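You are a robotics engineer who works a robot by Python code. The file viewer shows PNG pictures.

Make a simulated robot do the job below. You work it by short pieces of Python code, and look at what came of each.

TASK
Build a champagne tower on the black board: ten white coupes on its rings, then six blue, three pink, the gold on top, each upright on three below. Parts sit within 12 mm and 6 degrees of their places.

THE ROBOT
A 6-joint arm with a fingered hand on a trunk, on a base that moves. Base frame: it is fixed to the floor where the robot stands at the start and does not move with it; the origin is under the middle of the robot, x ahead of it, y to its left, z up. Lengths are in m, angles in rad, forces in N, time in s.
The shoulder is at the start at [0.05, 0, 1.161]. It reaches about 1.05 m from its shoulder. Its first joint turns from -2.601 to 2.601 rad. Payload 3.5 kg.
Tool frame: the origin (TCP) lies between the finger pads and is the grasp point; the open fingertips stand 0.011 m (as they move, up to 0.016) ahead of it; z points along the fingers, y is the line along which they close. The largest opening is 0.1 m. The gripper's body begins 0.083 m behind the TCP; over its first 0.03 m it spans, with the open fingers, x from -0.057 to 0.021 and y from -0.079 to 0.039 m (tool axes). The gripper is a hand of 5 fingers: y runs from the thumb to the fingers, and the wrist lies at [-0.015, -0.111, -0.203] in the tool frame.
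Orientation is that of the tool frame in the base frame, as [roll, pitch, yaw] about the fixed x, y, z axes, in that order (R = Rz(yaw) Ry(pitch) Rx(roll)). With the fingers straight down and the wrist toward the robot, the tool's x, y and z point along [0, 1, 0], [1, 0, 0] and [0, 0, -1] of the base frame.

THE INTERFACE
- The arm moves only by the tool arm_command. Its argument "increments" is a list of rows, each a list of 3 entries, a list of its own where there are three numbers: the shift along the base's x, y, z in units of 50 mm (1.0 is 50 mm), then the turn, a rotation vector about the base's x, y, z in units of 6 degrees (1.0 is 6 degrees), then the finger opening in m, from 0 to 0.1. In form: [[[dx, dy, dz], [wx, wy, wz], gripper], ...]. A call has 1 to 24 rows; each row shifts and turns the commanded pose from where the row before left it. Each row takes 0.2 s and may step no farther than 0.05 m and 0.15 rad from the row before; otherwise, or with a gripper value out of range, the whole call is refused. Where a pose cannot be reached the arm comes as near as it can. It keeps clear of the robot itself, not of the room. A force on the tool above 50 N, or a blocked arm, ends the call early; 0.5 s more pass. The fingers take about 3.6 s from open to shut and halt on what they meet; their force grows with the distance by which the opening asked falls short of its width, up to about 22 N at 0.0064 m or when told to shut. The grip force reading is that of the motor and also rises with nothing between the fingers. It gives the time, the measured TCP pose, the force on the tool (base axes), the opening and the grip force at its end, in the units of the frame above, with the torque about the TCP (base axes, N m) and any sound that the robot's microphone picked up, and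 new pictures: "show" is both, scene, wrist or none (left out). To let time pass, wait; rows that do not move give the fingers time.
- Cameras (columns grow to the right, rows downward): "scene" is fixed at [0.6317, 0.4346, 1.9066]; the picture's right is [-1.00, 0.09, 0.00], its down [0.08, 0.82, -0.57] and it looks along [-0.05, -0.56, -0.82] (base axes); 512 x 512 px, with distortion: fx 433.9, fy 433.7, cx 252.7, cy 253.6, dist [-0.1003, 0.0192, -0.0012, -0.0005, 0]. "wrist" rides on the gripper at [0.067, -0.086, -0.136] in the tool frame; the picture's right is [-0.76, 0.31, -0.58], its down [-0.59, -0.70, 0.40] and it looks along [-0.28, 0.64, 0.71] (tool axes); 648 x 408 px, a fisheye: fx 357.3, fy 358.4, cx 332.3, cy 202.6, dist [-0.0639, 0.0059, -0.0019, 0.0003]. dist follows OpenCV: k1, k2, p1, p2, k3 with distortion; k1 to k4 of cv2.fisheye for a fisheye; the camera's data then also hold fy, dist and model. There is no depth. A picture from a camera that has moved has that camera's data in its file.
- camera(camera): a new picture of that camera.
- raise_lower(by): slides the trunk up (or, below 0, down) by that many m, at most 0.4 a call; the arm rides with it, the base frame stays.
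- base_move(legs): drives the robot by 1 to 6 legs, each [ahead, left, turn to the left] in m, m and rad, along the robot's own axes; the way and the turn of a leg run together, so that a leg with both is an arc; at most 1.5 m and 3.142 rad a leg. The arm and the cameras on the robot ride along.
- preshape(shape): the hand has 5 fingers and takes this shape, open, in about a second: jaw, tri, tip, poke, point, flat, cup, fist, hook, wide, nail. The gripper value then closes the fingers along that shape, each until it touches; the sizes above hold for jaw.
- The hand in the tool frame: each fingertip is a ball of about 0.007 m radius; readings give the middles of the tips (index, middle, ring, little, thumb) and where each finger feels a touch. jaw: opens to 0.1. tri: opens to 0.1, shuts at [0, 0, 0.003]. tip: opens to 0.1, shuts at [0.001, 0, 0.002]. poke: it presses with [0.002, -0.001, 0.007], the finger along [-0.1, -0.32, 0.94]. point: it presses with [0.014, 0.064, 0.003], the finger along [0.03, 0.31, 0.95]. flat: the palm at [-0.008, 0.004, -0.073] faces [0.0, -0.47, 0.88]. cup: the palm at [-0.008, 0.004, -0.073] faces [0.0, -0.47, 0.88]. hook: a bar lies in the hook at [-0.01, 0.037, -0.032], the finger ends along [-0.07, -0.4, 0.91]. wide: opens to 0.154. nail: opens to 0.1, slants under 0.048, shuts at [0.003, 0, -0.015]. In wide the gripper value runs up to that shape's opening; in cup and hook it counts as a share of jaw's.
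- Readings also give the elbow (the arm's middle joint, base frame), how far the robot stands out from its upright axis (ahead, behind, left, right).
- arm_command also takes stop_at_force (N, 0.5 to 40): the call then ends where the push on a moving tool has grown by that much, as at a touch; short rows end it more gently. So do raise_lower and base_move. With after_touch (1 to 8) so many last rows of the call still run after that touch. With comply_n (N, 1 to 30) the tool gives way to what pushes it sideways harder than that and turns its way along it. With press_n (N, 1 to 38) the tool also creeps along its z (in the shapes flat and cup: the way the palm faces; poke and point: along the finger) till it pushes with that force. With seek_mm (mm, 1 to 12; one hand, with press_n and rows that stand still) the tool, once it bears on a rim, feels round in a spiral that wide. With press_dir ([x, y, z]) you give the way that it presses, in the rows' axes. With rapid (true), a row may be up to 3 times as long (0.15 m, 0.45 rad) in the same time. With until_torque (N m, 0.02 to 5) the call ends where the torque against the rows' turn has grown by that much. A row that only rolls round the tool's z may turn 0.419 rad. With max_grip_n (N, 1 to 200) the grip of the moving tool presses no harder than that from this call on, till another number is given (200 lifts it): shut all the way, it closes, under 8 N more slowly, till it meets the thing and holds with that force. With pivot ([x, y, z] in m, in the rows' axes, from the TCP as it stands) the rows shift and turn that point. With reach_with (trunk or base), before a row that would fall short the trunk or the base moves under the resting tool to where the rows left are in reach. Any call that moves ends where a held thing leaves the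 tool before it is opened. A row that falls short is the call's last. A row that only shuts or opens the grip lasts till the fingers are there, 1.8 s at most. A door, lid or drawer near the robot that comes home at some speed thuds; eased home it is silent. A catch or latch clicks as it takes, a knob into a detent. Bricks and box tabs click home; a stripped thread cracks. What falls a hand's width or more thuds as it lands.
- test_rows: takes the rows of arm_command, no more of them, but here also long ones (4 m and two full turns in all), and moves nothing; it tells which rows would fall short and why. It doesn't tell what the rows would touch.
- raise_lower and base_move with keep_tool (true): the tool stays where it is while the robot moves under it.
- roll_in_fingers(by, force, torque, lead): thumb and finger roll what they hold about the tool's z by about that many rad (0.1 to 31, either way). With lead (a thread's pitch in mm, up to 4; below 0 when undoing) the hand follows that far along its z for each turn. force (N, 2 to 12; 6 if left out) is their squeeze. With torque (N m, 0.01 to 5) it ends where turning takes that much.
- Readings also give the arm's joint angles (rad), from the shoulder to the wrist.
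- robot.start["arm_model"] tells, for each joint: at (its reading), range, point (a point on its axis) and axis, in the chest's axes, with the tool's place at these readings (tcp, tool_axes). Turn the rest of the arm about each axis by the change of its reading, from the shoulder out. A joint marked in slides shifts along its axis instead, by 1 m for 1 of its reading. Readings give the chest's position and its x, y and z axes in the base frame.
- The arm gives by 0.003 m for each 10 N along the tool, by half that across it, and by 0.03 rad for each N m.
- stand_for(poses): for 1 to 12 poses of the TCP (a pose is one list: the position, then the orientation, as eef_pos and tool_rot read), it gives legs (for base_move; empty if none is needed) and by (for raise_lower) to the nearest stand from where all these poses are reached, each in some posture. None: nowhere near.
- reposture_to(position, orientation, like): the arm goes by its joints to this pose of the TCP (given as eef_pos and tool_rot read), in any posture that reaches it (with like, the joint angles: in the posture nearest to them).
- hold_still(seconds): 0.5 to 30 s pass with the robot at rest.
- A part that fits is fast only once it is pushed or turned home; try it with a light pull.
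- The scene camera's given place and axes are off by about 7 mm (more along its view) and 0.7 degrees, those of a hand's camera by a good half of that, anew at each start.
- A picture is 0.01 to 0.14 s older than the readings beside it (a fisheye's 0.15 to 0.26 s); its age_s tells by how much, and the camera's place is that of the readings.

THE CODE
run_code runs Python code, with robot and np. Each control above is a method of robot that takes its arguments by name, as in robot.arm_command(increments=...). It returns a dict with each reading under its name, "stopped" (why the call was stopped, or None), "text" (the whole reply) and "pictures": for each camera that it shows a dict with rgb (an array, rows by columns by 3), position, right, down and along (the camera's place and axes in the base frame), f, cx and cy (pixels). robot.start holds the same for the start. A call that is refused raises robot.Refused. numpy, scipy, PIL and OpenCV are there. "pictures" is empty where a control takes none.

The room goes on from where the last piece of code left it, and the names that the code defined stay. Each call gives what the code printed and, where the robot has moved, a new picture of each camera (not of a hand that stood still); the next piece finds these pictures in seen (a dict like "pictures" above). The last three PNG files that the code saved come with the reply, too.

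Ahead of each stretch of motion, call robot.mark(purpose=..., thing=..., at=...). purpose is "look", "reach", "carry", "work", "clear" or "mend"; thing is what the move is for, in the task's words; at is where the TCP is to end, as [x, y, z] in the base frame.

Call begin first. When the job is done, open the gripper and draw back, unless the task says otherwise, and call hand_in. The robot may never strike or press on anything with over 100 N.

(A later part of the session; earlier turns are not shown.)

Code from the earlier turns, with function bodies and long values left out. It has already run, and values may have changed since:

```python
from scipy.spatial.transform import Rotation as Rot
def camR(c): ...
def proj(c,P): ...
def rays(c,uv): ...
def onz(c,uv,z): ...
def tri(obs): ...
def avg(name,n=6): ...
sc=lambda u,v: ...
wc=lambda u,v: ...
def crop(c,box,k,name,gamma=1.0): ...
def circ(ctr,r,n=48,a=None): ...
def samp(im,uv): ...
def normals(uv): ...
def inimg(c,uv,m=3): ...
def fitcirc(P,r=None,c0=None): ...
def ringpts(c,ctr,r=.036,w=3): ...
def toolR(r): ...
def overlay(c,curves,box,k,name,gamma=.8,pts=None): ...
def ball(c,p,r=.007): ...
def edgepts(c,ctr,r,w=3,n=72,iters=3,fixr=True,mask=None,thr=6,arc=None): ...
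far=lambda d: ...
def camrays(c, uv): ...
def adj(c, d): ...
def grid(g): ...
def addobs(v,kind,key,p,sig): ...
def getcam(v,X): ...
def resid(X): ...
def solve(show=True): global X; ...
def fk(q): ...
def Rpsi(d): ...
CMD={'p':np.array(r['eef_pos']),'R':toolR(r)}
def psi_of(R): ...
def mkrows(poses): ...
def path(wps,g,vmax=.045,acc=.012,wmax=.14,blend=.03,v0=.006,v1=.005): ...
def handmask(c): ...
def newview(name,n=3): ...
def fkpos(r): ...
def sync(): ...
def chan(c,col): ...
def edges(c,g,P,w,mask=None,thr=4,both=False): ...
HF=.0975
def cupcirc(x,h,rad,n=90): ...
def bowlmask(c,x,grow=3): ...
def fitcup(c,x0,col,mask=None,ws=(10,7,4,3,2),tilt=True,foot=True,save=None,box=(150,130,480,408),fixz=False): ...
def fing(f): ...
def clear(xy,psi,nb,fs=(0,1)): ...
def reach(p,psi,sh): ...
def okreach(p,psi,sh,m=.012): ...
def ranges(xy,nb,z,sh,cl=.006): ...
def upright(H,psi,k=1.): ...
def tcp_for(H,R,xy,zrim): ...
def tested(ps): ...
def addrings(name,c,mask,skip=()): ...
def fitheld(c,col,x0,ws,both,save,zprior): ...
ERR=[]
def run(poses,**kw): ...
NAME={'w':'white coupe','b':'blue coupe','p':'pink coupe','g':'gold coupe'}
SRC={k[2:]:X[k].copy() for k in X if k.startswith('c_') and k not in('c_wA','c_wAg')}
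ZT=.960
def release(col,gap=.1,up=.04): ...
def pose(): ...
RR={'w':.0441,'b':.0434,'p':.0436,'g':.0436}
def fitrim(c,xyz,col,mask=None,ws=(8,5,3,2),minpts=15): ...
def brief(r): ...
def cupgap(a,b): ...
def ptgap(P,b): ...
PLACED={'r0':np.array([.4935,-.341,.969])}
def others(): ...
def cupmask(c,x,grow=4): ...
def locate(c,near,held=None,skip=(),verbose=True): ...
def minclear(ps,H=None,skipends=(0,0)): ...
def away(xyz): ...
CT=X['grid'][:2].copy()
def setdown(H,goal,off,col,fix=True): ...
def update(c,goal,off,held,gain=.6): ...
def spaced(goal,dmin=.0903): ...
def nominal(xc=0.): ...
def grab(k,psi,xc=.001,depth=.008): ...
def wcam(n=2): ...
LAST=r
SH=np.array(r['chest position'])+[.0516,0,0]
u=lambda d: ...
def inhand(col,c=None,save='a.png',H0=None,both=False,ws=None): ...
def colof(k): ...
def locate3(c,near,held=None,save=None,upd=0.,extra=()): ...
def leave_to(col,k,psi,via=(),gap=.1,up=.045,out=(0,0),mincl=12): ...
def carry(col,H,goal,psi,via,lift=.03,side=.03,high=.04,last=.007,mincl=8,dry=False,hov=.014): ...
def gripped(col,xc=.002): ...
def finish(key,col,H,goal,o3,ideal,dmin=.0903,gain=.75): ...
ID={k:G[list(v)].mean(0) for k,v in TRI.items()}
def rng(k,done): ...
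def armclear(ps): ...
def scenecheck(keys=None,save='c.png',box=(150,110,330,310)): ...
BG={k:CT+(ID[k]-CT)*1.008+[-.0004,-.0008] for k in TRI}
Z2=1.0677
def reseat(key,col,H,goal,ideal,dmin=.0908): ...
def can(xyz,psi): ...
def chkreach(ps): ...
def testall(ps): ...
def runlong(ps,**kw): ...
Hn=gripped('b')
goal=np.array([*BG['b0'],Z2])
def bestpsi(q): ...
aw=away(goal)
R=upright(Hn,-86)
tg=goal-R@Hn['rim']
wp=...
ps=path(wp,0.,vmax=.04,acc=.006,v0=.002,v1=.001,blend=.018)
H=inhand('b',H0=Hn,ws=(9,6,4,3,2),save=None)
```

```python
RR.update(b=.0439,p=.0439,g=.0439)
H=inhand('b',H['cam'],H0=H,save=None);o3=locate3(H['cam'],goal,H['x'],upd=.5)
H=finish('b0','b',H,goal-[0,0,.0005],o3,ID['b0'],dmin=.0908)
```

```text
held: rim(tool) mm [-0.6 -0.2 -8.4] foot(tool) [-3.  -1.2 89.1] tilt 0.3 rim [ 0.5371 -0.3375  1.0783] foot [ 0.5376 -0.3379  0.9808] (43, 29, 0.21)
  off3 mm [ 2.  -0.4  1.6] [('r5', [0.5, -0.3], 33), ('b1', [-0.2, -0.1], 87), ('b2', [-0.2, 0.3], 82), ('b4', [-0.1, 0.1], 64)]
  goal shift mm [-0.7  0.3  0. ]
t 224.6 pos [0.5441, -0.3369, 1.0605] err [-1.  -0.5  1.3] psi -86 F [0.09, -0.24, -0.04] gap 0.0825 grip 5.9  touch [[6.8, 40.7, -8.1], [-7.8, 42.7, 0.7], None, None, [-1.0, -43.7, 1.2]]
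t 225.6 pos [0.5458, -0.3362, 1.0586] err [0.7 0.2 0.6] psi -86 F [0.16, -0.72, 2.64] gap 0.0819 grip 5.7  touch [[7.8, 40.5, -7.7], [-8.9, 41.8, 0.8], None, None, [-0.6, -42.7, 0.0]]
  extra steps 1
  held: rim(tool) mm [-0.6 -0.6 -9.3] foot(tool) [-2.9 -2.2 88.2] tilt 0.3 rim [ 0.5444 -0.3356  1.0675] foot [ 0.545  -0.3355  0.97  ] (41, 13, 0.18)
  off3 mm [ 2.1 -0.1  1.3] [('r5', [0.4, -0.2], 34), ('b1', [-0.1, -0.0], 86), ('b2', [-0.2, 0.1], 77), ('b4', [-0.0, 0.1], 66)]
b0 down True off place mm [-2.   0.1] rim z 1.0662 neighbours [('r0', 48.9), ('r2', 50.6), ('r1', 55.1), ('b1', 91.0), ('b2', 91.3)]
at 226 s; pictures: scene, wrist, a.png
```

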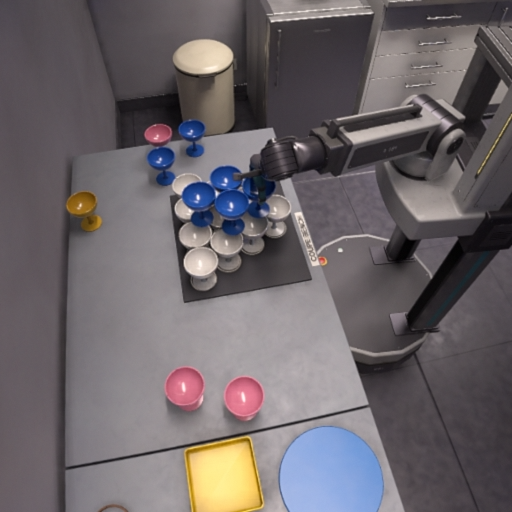

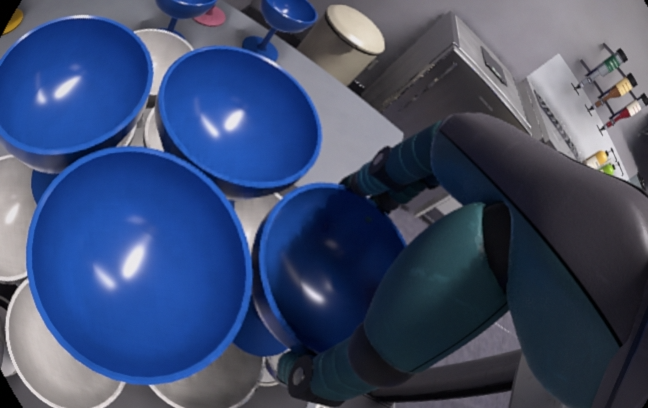

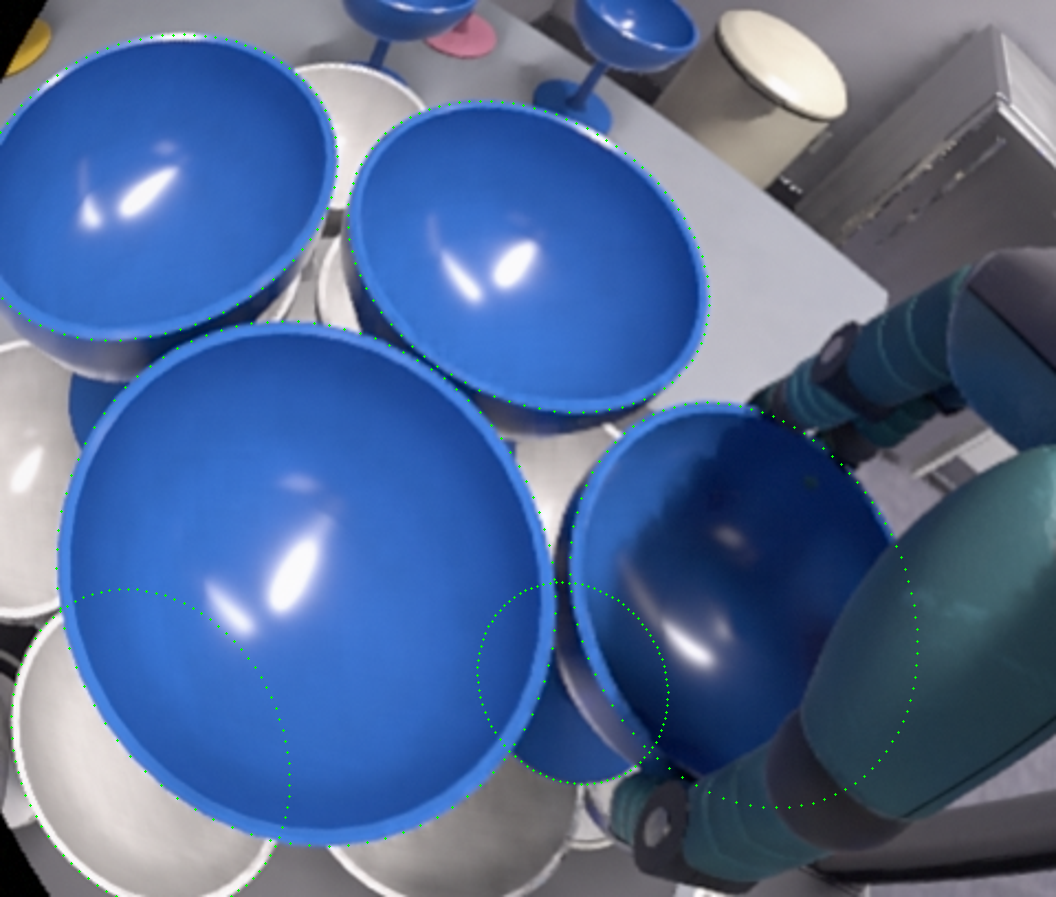

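```python
Z2=1.0672
for k in PLACED:
    if k[0]=='b': PLACED[k][2]=Z2
def setdown(H,goal,off,col,fix=True):
    p,Rp=pose();R=CMD['R'];R2=R
    if fix and H['tilt']>.7:
        v=np.cross(Rp@H['ax'],[0,0,-1]);R2=Rot.from_rotvec(v).as_matrix()@R
    Rt=R2@R.T@Rp
    tg=np.r_[goal[:2]+off,goal[2]]-Rt@(H['rim']+H['ax']*HF*.7)-[0,0,HF*.7]+(CMD['p']-p)*[1,1,.5];p0=CMD['p'].copy();h=p0[2]-tg[2]
    v=Rot.from_matrix(R2@R.T).as_rotvec();ps=[]
    for f,z in((.35,h*.75),(.7,h*.52),(.92,h*.36),(1,.003),(1,.0013),(1,0),(1,0),(1,0),(1,0)):
        ps.append((np.r_[p0[:2]+(tg-p0)[:2]*f,tg[2]+z],Rot.from_rotvec(v*f).as_matrix()@R,0.))
    robot.mark(purpose='carry',thing=NAME[col],at=tg.tolist())
    r=run(tested(ps));n=0
    while r['mean force'][2]<0 and n<5:
        n+=1;q=CMD['p']-[0,0,.001];r=run([(q,R2,0.)]*4)
    print('  extra steps',n);return r['mean force'][2]>=0
def leave_to(col,k,psi,via=(),gap=.1,up=.048,out=(0,0),mincl=12,Rup=None):
    p,R=CMD['p'].copy(),CMD['R'];R2=Rpsi(psi);h=np.array([*SRC[k],ZT+.032]);o=np.r_[out,0]+R[:,1]*H['rim'][1]*.8
    ps=path([(p+o+[0,0,.012],R),(p+o+[0,0,up],R if Rup is None else Rup)]+list(via)+[(h+[0,0,.02],R2),(h,R2)],lambda u:gap if u<.025 else .1,v0=.002,v1=.002,acc=.009,blend=.02)
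    cl=minclear(ps);print('clear',cl);assert min(cl[3:])>=mincl
    chkreach(ps);testall(ps);assert armclear(ps)>.025
    robot.mark(purpose='clear',thing=NAME[col],at=(p+[0,0,up]).tolist())
    r=run([(p,R,gap)]);assert r['finger_gap']>gap-.003 and not r.get('touch')
    robot.mark(purpose='reach',thing=NAME[k[0]],at=[*SRC[k],ZT-.008])
    return runlong(ps)
leave_to('b','bE',-22,via=[([.64,-.40,1.115],Rpsi(-62)),([.73,-.48,1.105],Rpsi(-42))],Rup=Rpsi(-78))
grab('bE',-22,xc=.001);Hn=gripped('b')
goal=np.array([*BG['b5'],Z2]);print([(p,round(float(clear(goal[:2]-(Rpsi(p)@Hn['rim'])[:2],p,[PLACED[k][:2] for k in('b4','b2')]))*1e3,1)) for p in range(-30,-6,4)])
H,o3=carry('b',Hn,goal,-19,[[.845,-.53,1.075],[.835,-.30,1.095],[.775,-.20,1.095]],lift=.04,high=.034,hov=.012)
```

```text
clear [6, 6, 10, 21, 30, 33, 35, 31, 31, 52, 82, 68, 53, 40, 30, 24]
t 227.2 pos [0.5455, -0.3364, 1.0575] err [ 0.4 -0.  -0.5] psi -86 F [0.06, -0.04, 0.68] gap 0.0997 grip 0.1  
arm clear 0.036 rows 16
t 231.8 pos [0.8235, -0.5818, 0.9912] err [ 0.3  1.2 -0.8] psi -22 F [-0.3, -0.2, 0.5] gap 0.0997 grip 0.0  
bE seen at [ 0.8229 -0.5855  0.96  ] diff mm [-0.2 -2.5] (60, 0.36, -0.36)
t 234.6 pos [0.8227, -0.5879, 0.954] err [ 0.5 -1.2  1.9] psi -22 F [-0.13, -0.14, -0.04] gap 0.0857 grip 5.9  touch [[8.2, 42.9, -6.8], [-7.2, 43.3, 1.9], None, None, [0.4, -42.4, 2.4]]
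  gripped rim(tool) [ 1.7  0.4 -7.5] tilt 0.3 (45, 48, 0.11)
[(-30, 9.9), (-26, 13.4), (-22, 17.0), (-18, 20.4), (-14, 16.6), (-10, 12.4)]
clear [25, 26, 32, 45, 61, 55, 40, 34, 35, 43, 43, 43, 39, 37, 35, 35, 32, 23, 15, 11]
arm clear 0.051 rows 21
t 239.8 pos [0.691, -0.2231, 1.0723] err [-0.5  0.8  0.6] psi -19 F [-0.3, 0.8, 0.4] gap 0.0864 grip 6.2  touch [[8.1, 42.0, -6.4], [-7.2, 43.2, 2.5], None, None, [0.3, -42.9, 2.5]]
  held: rim(tool) mm [ 1.7 -0.  -7.5] foot(tool) [ 3.2  0.1 90. ] tilt 2.6 rim [ 0.6917 -0.2222  1.0794] foot [ 0.6942 -0.2187  0.982 ] (45, 49, 0.17)
  off3 mm [0.5 0.1 0.4] [('r9', [-0.1, 0.2], 64), ('b1', [0.1, -0.2], 46)]
at 240 s; pictures: scene, wrist, b.png, a.png
```

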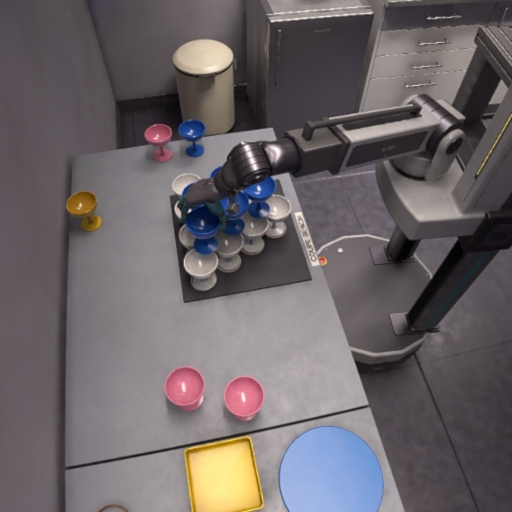

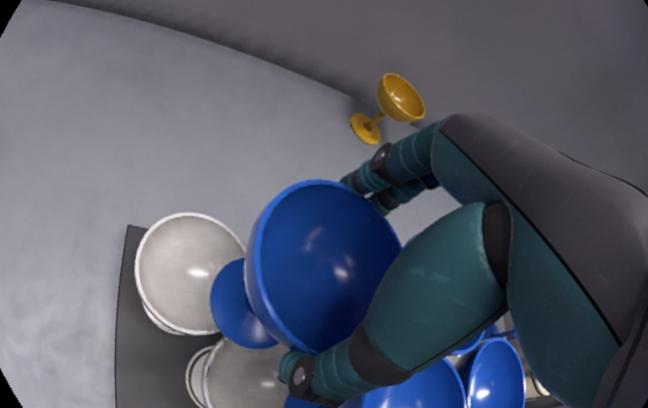

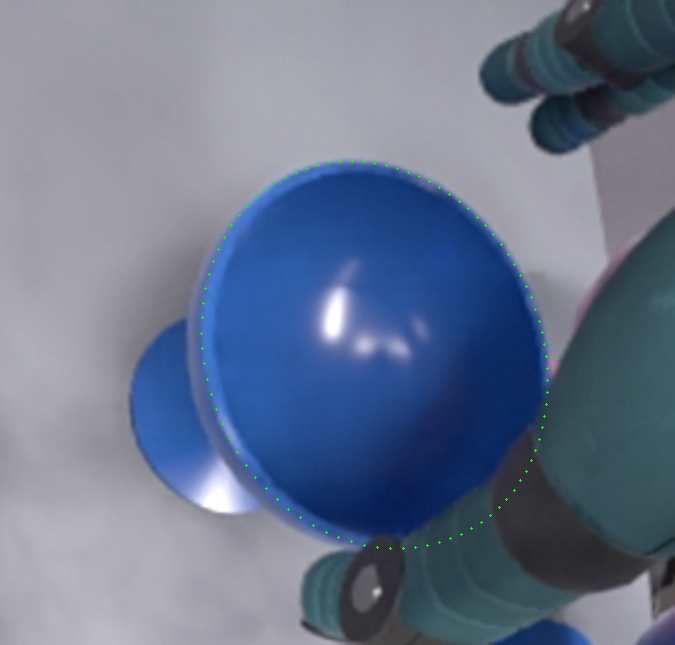

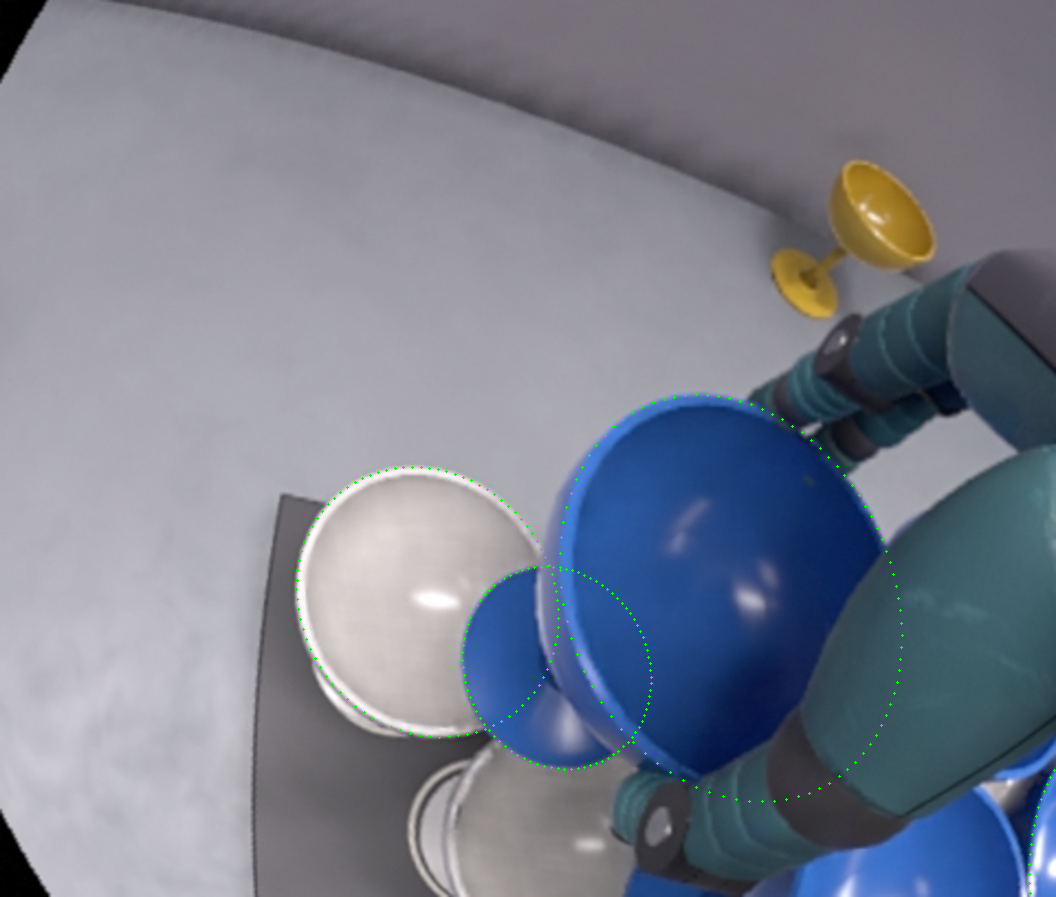

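```python
H=finish('b5','b',H,goal+[0,.0007,0],o3,ID['b5'],dmin=.0908)
```

```text
goal shift mm [0.1 0.1 0. ]
t 241.7 pos [0.6889, -0.2308, 1.0623] err [-0.7 -0.6  2.7] psi -19 F [0.61, -0.3, 0.58] gap 0.0853 grip 6.0  touch [[8.5, 41.5, -6.3], [-6.6, 43.1, 3.2], None, None, [2.0, -42.5, 2.7]]
  extra steps 0
  held: rim(tool) mm [ 1.6 -0.  -7.6] foot(tool) [ 3.5 -0.  89.9] tilt 0.3 rim [ 0.6898 -0.2288  1.0681] foot [ 0.6902 -0.2284  0.9706] (45, 49, 0.13)
  off3 mm [0.8 0.4 0.4] [('r9', [-0.3, 0.2], 68), ('b1', [0.3, -0.2], 41)]
b5 down True off place mm [-0.4 -0. ] rim z 1.0677 neighbours [('r5', 52.8), ('r8', 49.5), ('r9', 55.4), ('b2', 90.0), ('b4', 90.5)]
at 242 s; pictures: scene, wrist, a.png
```

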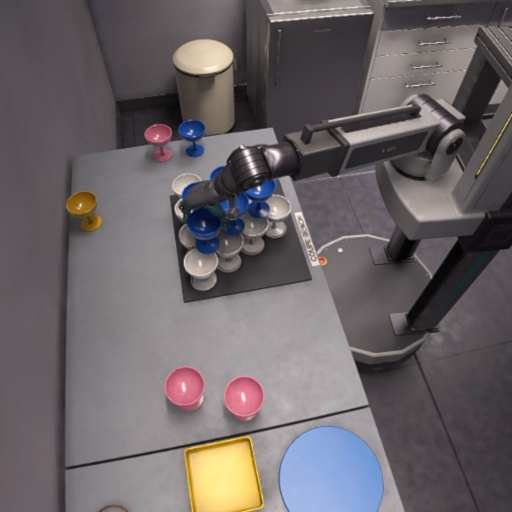

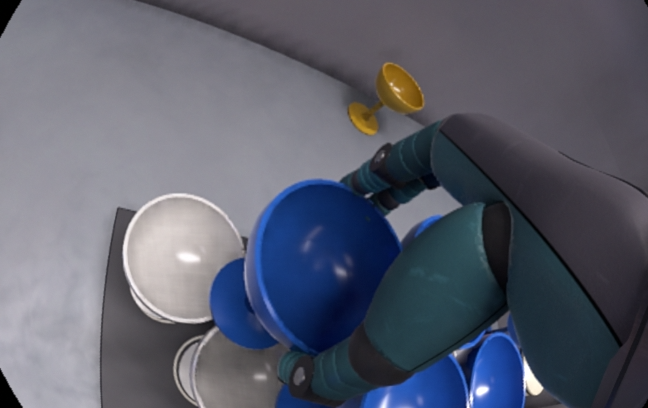

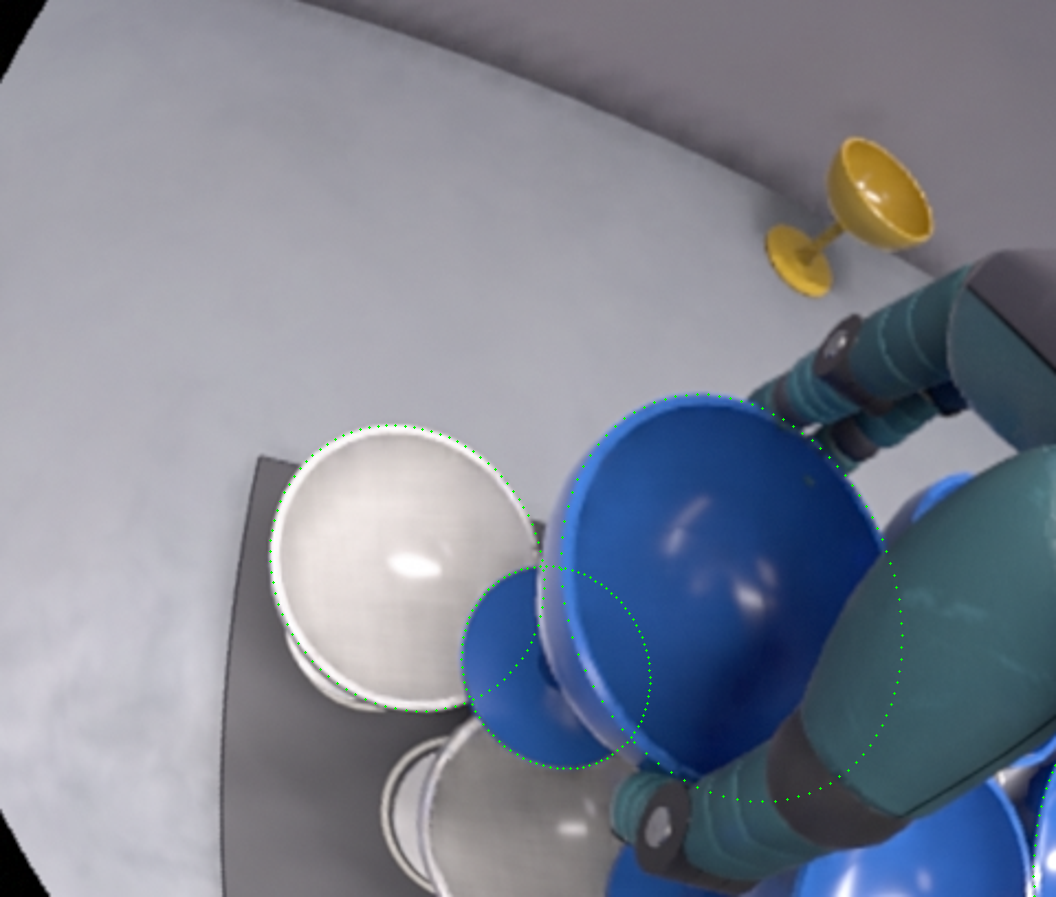

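```python
_gripped=gripped
def gripped(col,xc=.002):
    h=_gripped(col,xc);a=np.array([-.028,-.013,1]) if h['rim'][2]<-.0085 else np.array([-.006,-.002,1]);h['ax']=a/np.linalg.norm(a);return h
leave_to('b','bG',38,via=[([.708,-.44,1.11],Rpsi(8))])
grab('bG',38,xc=.001,depth=.0072);Hn=gripped('b')
goal=np.array([*BG['b3'],Z2]);print([(p,round(float(clear(goal[:2]-(Rpsi(p)@Hn['rim'])[:2],p,[PLACED[k][:2] for k in('b4','b1')]))*1e3,1)) for p in range(24,46,3)])
H,o3=carry('b',Hn,goal,33,[[.727,-.59,1.095]],lift=.04,high=.034,hov=.012)
H=finish('b3','b',H,goal,o3,ID['b3'],dmin=.0908)
```

```text
clear [5, 5, 12, 25, 30, 30, 31, 31, 42, 74, 99, 98, 80, 60, 49, 39, 29, 24]
t 243.2 pos [0.6889, -0.2307, 1.062] err [-0.7 -0.5  2.4] psi -19 F [0.17, -0.04, 0.1] gap 0.0997 grip 0.1  
arm clear 0.039 rows 18
t 247.9 pos [0.7229, -0.705, 0.9933] err [-0.4  1.9  1.3] psi 38 F [-0.2, 0.7, -0.4] gap 0.0997 grip 0.0  
bG seen at [ 0.7232 -0.7081  0.96  ] diff mm [-0.1 -1.2] (61, 0.17, -0.05)
t 250.9 pos [0.7231, -0.7095, 0.9542] err [-0.6  0.3  1.6] psi 38 F [-0.01, -0.15, -0.14] gap 0.0772 grip 5.6  touch [[6.8, 41.9, -6.3], [-9.3, 40.8, 2.9], None, None, [0.3, -44.2, 2.9]]
  gripped rim(tool) [ 0.4 -1.4 -6.5] tilt 0.3 (45, 49, 0.11)
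[(24, 16.7), (27, 19.8), (30, 22.6), (33, 21.4), (36, 18.7), (39, 15.7), (42, 12.8), (45, 9.9)]
clear [18, 17, 20, 33, 45, 46, 58, 59, 36, 34, 34, 31, 23, 15, 12]
arm clear 0.057 rows 16
t 254.6 pos [0.7145, -0.4149, 1.0746] err [-0.2 -0.3  1.9] psi 33 F [-0.6, 0.0, 0.1] gap 0.082 grip 5.8  touch [[6.7, 41.2, -5.4], [-9.0, 40.4, 3.4], None, None, [-0.3, -43.5, 2.9]]
  held: rim(tool) mm [ 0.6 -1.8 -6.3] foot(tool) [-1.4 -1.8 91.2] tilt 1.0 rim [ 0.7128 -0.4151  1.0796] foot [ 0.7139 -0.4165  0.9821] (43, 31, 0.17)
  off3 mm [-1.  -0.5  1.8] [('b1', [-0.1, 0.0], 81), ('b2', [0.4, -0.1], 67), ('b4', [-0.0, 0.1], 90), ('b5', [-0.3, 0.1], 49)]
  goal shift mm [0. 0. 0.]
t 256.5 pos [0.7088, -0.409, 1.0628] err [-1.6  0.1  1.7] psi 33 F [0.25, 0.23, -0.19] gap 0.082 grip 5.7  touch [[7.1, 41.6, -5.3], [-9.5, 40.7, 3.2], None, None, [0.3, -43.7, 3.3]]
t 257.4 pos [0.7089, -0.4094, 1.0626] err [-1.5 -0.3  2.5] psi 33 F [0.13, 0.19, 1.51] gap 0.0841 grip 6.0  touch [[7.1, 42.5, -5.1], [-8.1, 40.5, 3.9], None, None, [-0.4, -44.5, 2.9]]
  extra steps 1
  held: rim(tool) mm [ 0.4 -1.6 -6.1] foot(tool) [-0.9 -1.5 91.4] tilt 0.3 rim [ 0.7083 -0.4099  1.0671] foot [ 0.7082 -0.4093  0.9696] (43, 15, 0.19)
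  off3 mm [-1.   0.2  1.5] [('b1', [0.1, -0.1], 78), ('b2', [0.1, -0.1], 70), ('b4', [-0.0, -0.0], 90), ('b5', [-0.1, 0.2], 44)]
b3 down True off place mm [ 0.1 -2. ] rim z 1.0656 neighbours [('r3', 53.9), ('r7', 54.3), ('r6', 51.1), ('b1', 91.4), ('b4', 91.5)]
at 257 s; pictures: scene, wrist, b.png, a.png
```

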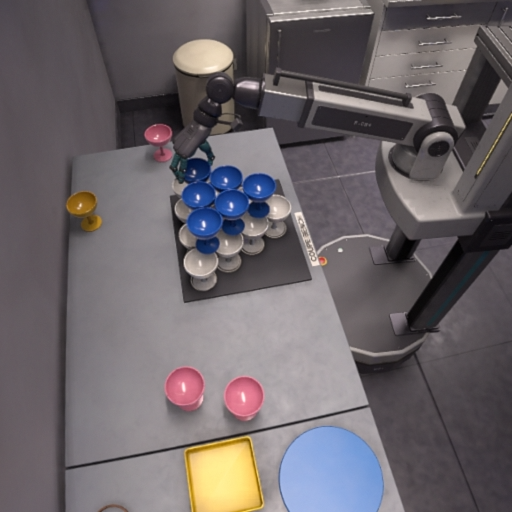

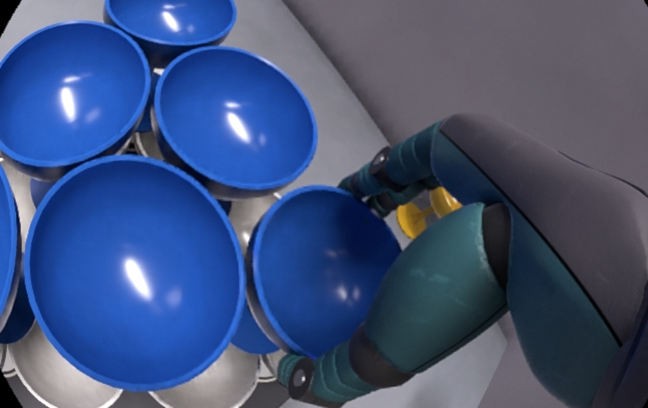

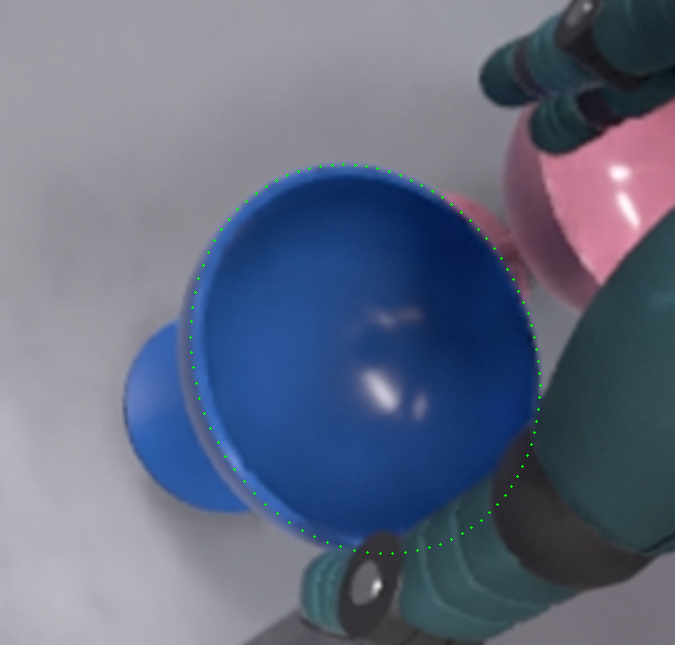

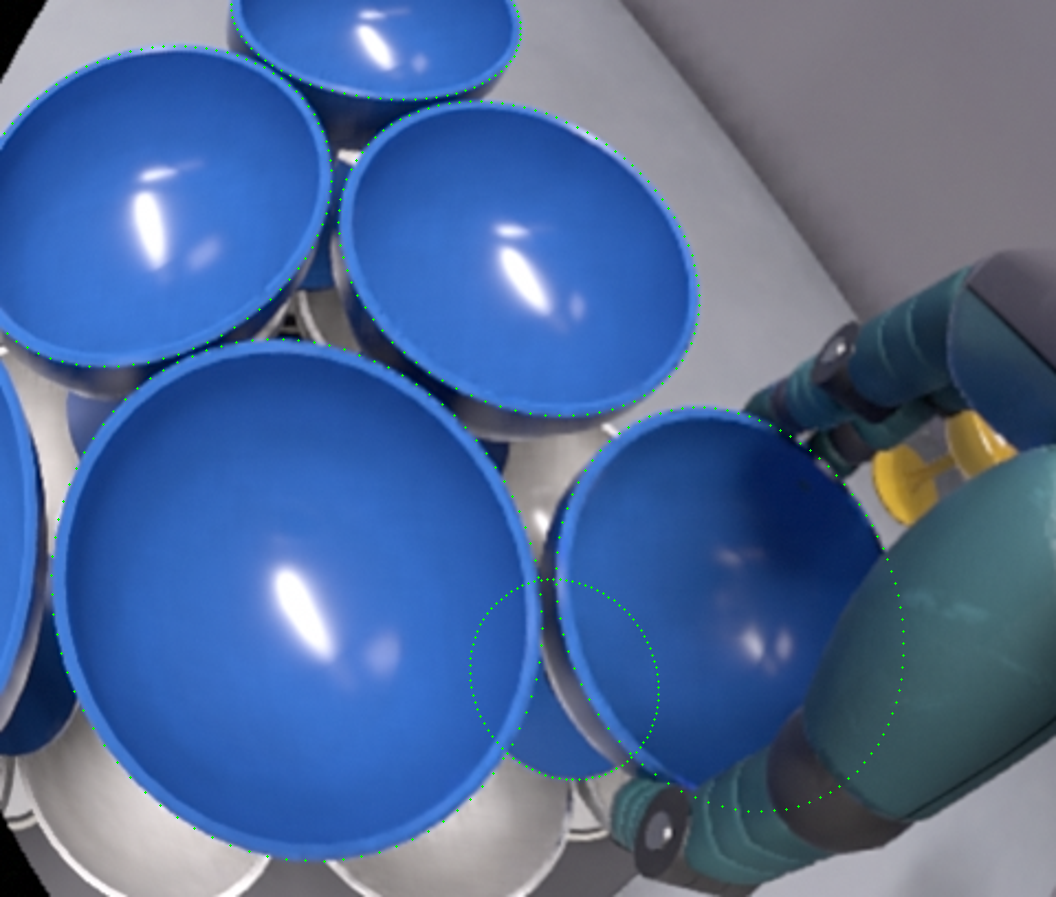

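```python
Z3=Z2+.0993
PG={k:CT+(ID[k]-CT)*1.01+[-.0002,-.0004] for k in('p0','p1','p2')}
leave_to('b','pP',30,via=[([.755,-.51,1.105],Rpsi(32))])
scenecheck([k for k in PLACED if k[0]=='b'])
grab('pP',30,xc=.001,depth=.0078);Hn=gripped('p')
goal=np.array([*PG['p1'],Z3])
H,o3=carry('p',Hn,goal,30,[[.775,-.56,1.195]],lift=.04,high=.036,hov=.012)
```

```text
clear [5, 6, 14, 28, 35, 47, 74, 99, 95, 69, 53, 40, 29, 24]
t 258.9 pos [0.7095, -0.4109, 1.0619] err [-0.9 -1.8  1.8] psi 33 F [-0.13, 0.21, 0.48] gap 0.0999 grip 0.1  
arm clear 0.039 rows 14
t 262.9 pos [0.8365, -0.6967, 0.9939] err [-0.9  0.1  1.9] psi 30 F [-0.5, 0.9, -0.1] gap 0.0999 grip 0.0  
scene, off place mm: [('b1', [-1.1, -1.2], 81), ('b2', [-0.0, -0.7], 70), ('b4', [1.7, -0.7], 74), ('b0', [-3.6, 0.4], 90), ('b5', [-1.1, 0.7], 74), ('b3', [-0.4, -2.8], 82)]
pP seen at [ 0.8337 -0.6961  0.96  ] diff mm [-3.7  0.7] (66, 0.33, -0.33)
t 266.1 pos [0.8335, -0.6967, 0.9544] err [-0.7  0.4  2.5] psi 30 F [0.06, 0.0, 0.07] gap 0.0852 grip 6.3  touch [[8.5, 40.7, -6.7], [-8.5, 40.1, 1.6], None, None, [0.3, -44.8, 2.8]]
  gripped rim(tool) [-0.5 -2.2 -7.5] tilt 0.3 (40, 48, 0.11)
clear [99, 99, 99, 99, 99, 99, 99, 99, 99, 80, 47, 36, 36, 36, 35, 27, 17, 12]
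arm clear 0.144 rows 19
t 270.7 pos [0.6803, -0.3639, 1.173] err [0.1 1.3 2. ] psi 30 F [0.5, 0.8, -0.2] gap 0.0841 grip 6.0  touch [[7.8, 39.1, -6.8], [-8.8, 39.9, 2.7], None, None, [0.1, -44.9, 2.7]]
  held: rim(tool) mm [ 0.1 -3.2 -7.8] foot(tool) [-1.6 -2.4 89.7] tilt 0.9 rim [ 0.6775 -0.3663  1.1795] foot [ 0.6789 -0.3672  1.082 ] (43, 46, 0.15)
  off3 mm [-1.5 -1.8  1.5] [('b1', [0.1, -0.0], 45), ('b2', [0.1, -0.0], 89), ('b4', [-0.0, -0.1], 44), ('b0', [-0.2, 0.1], 65), ('b5', [0.0, 0.0], 90)]
at 271 s; pictures: scene, wrist, c.png, b.png, a.png
```

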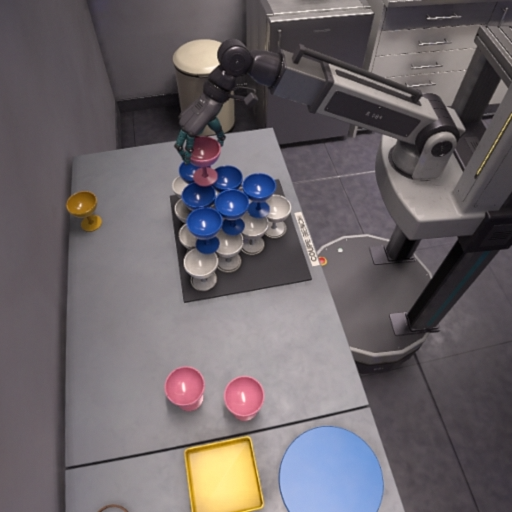

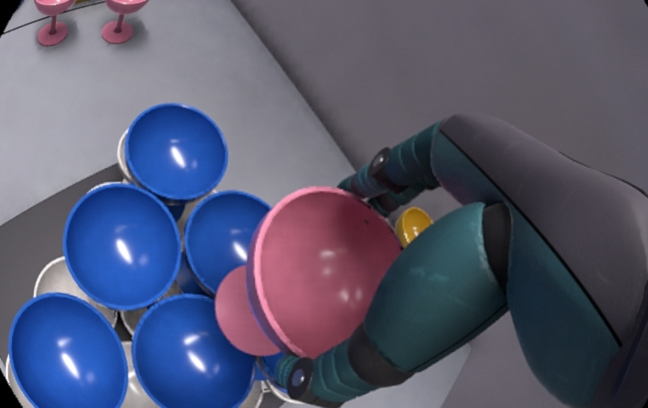

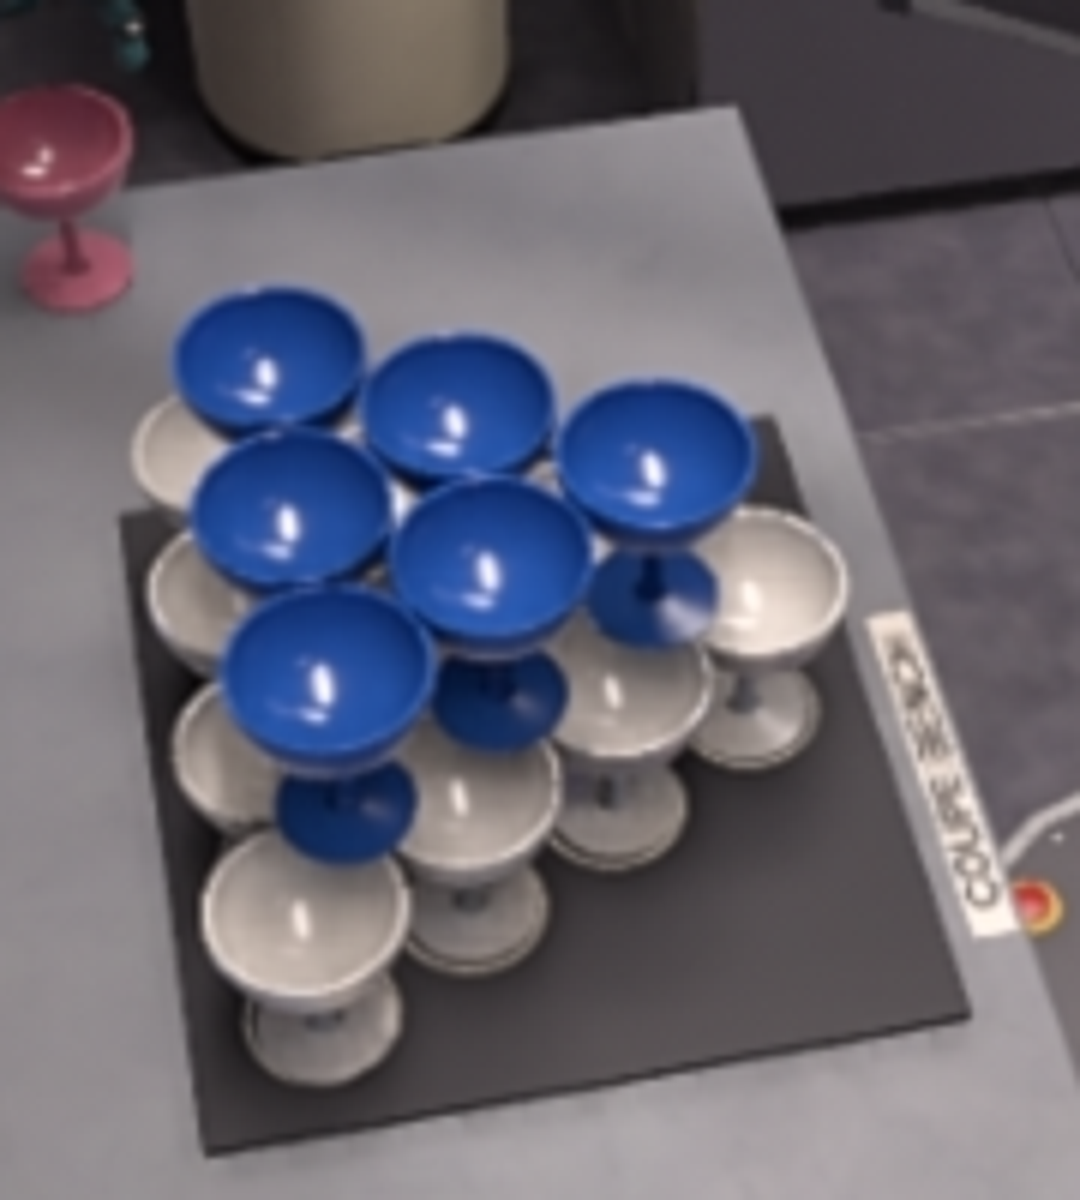

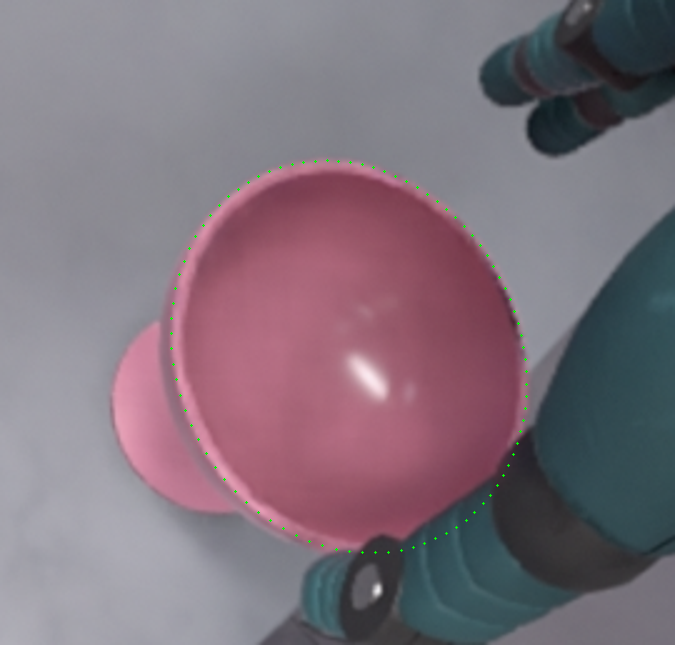

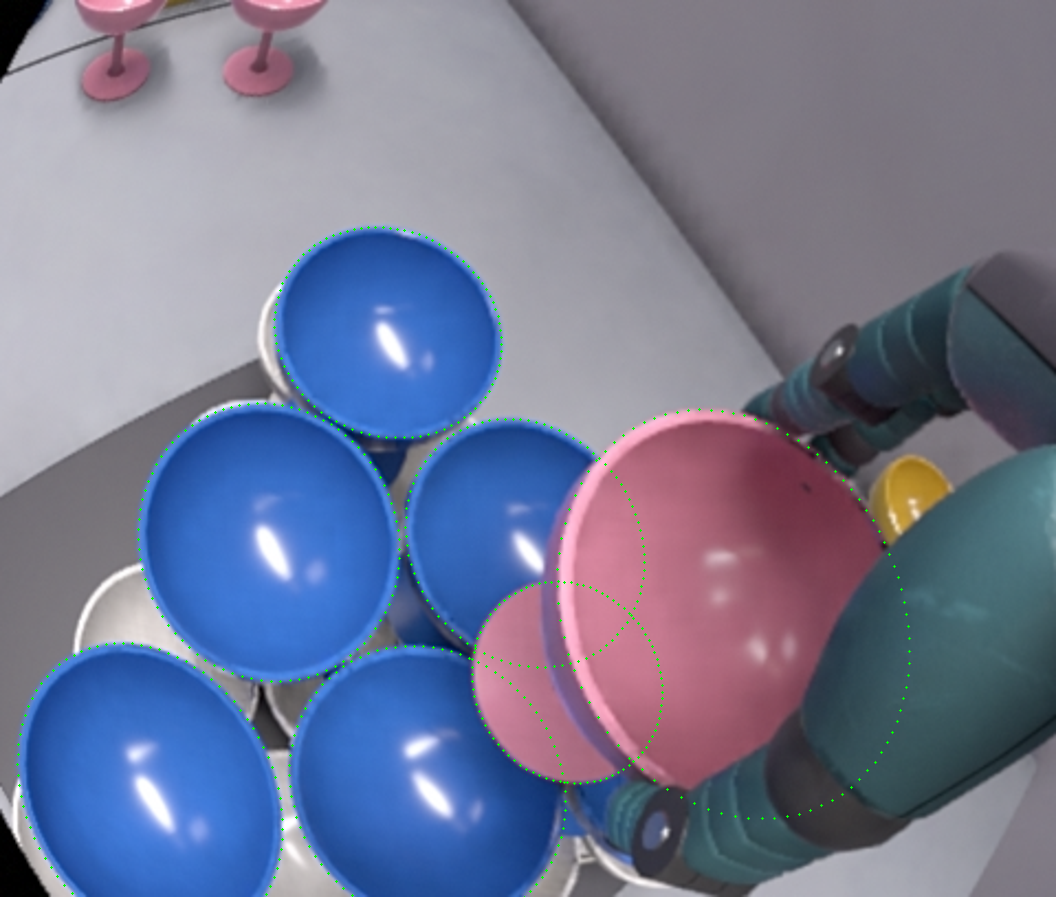

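```python
H=finish('p1','p',H,goal,o3,ID['p1'],dmin=.0908,gain=.9)
for p in(38,44,50): print(p,can([*(ID['p0']+u(130)*.02),Z3+.02],p),can([*ID['p0'],Z3-.01],p),round(float(clear(PG['p0'],p,[PLACED['p1'][:2]]))*1e3,1))
```

```text
goal shift mm [0. 0. 0.]
t 272.6 pos [0.6797, -0.3674, 1.1619] err [-0.2 -0.1  3.2] psi 30 F [0.26, 0.1, -0.66] gap 0.0825 grip 5.6  touch [[8.5, 39.6, -7.7], [-9.5, 40.6, 2.6], None, None, [-0.3, -44.7, 2.5]]
t 273.5 pos [0.6793, -0.3669, 1.1602] err [-0.6  0.4  2.5] psi 30 F [0.57, 0.13, 1.24] gap 0.0824 grip 6.2  touch [[7.6, 40.3, -7.7], [-8.8, 39.7, 2.0], None, None, [0.1, -44.9, 2.3]]
  extra steps 1
  held: rim(tool) mm [-0.5 -3.  -8.4] foot(tool) [-2.1 -2.7 89.1] tilt 0.3 rim [ 0.6775 -0.3692  1.167 ] foot [ 0.6769 -0.3693  1.0695] (40, 47, 0.15)
  off3 mm [-0.5 -0.1  0.5] [('b1', [0.2, 0.1], 47), ('b2', [0.1, 0.1], 90), ('b4', [-0.3, -0.1], 44), ('b0', [0.0, 0.0], 67), ('b5', [-0.0, -0.1], 90)]
p1 down True off place mm [-0.6 -3.1] rim z 1.1665 neighbours [('b1', 51.7), ('b4', 55.1), ('b3', 51.5)]
38 ok ok 21.4
44 ok ok 26.8
50 ok ok 32.2
at 274 s; pictures: scene, wrist, a.png
```

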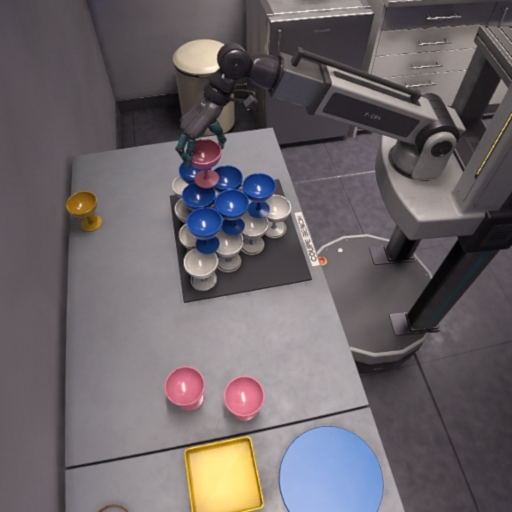

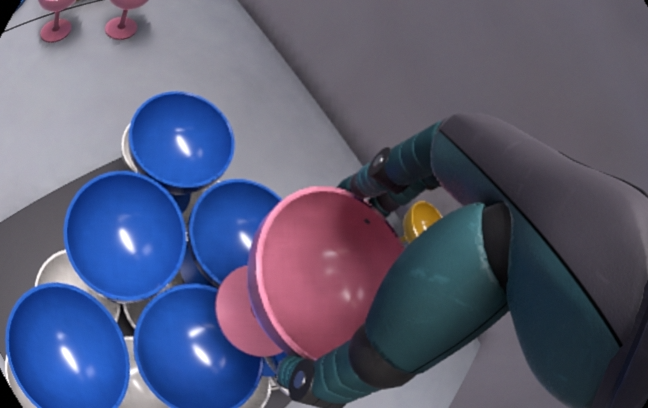

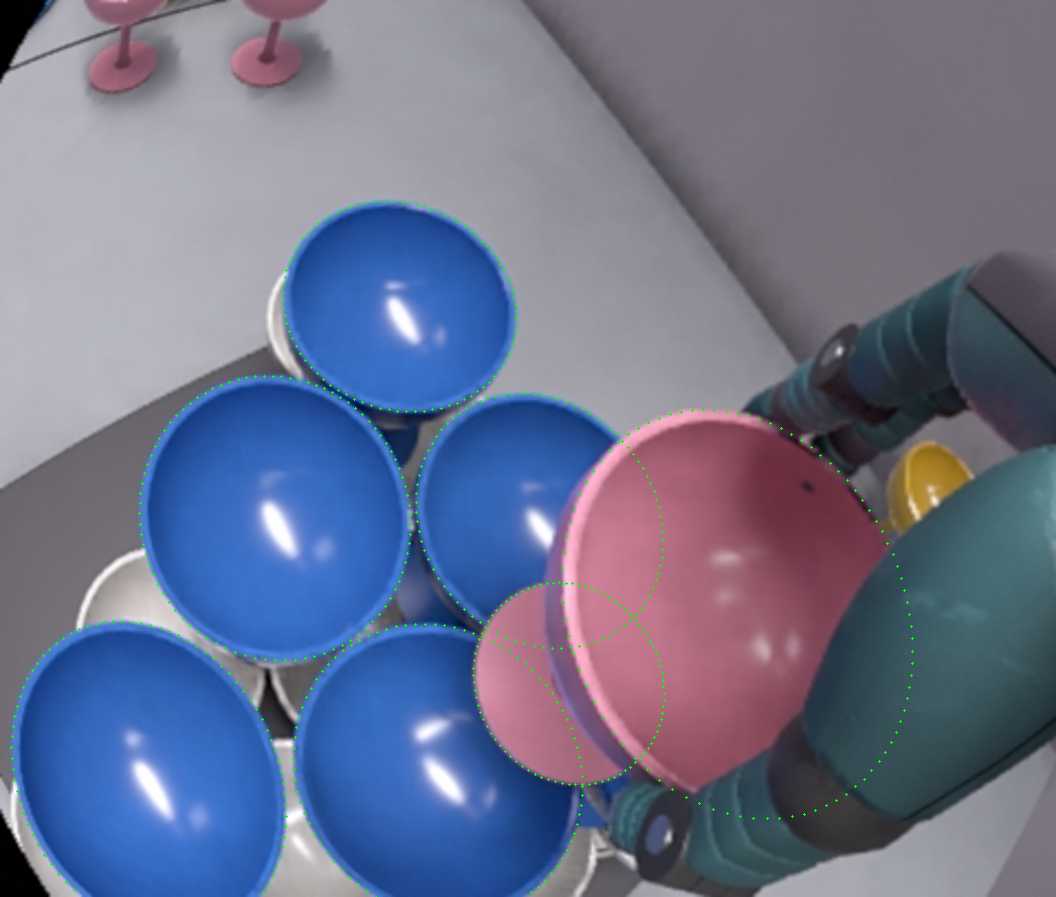

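```python
print(np.mean(ERR[-14:],0)*1e3)
CMD['p']=CMD['p']+[-.0004,0,.0012]
leave_to('p','pS',45,via=[([.70,-.21,1.208],Rpsi(35))])
scenecheck(['p1','b0','b2','b5'])
grab('pS',45,xc=.001,depth=.007);Hn=gripped('p')
goal=np.array([*PG['p0'],Z3])
H,o3=carry('p',Hn,goal,45,[[.74,.08,1.07],[.66,-.10,1.195]],lift=.04,high=.034,hov=.012,side=.02)
```

```text
[-0.6563  0.1268  2.0442]
clear [6, 6, 14, 26, 30, 35, 60, 92, 90, 84, 87, 99, 99, 90, 68, 53, 41, 30, 24]
t 275.2 pos [0.6791, -0.3656, 1.1604] err [-0.4  1.7  1.5] psi 30 F [0.12, -0.08, 0.44] gap 0.1002 grip 0.1  
arm clear 0.038 rows 19
t 279.8 pos [0.7561, 0.1469, 0.9926] err [0.5 1.9 0.6] psi 45 F [-0.3, -0.7, -0.4] gap 0.1002 grip 0.1  
scene, off place mm: [('b2', [-0.2, -0.8], 73), ('b0', [-3.6, 0.2], 90), ('b5', [-1.1, 0.5], 74), ('p1', [-0.8, -4.7], 86)]
pS seen at [0.7564 0.1402 0.96  ] diff mm [ 0.9 -4.8] (56, 0.33, -0.23)
t 282.8 pos [0.7553, 0.1381, 0.9523] err [-1.4 -0.6 -0.6] psi 45 F [-0.15, -0.01, -0.03] gap 0.0856 grip 6.2  touch [[7.0, 43.3, -6.9], [-7.7, 42.2, 2.2], None, None, [-0.2, -42.7, 1.8]]
  gripped rim(tool) [ 1.7 -0.4 -7.8] tilt 0.4 (45, 49, 0.13)
clear [45, 46, 50, 59, 62, 67, 85, 99, 99, 95, 71, 49, 36, 35, 35, 35, 34, 26, 17, 12]
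arm clear 0.051 rows 21
t 287.7 pos [0.592, -0.3274, 1.1713] err [1.5 0.8 0.6] psi 45 F [-0.8, -0.2, -0.2] gap 0.0855 grip 5.9  touch [[7.5, 42.5, -7.1], [-7.8, 42.0, 1.7], None, None, [-1.2, -42.9, 2.2]]
  held: rim(tool) mm [ 1.9 -0.7 -8.2] foot(tool) [ 2.6 -1.  89.3] tilt 0.6 rim [ 0.5892 -0.3271  1.1791] foot [ 0.5882 -0.3266  1.0816] (43, 49, 0.22)
  off3 mm [-2.3  0.5  1.9] [('b2', [0.1, 0.2], 30), ('b0', [0.3, 0.1], 62), ('b5', [0.2, 0.7], 46), ('b3', [-1.0, -0.1], 26), ('p1', [0.4, -0.8], 22)]
at 288 s; pictures: scene, wrist, c.png, b.png, a.png
```

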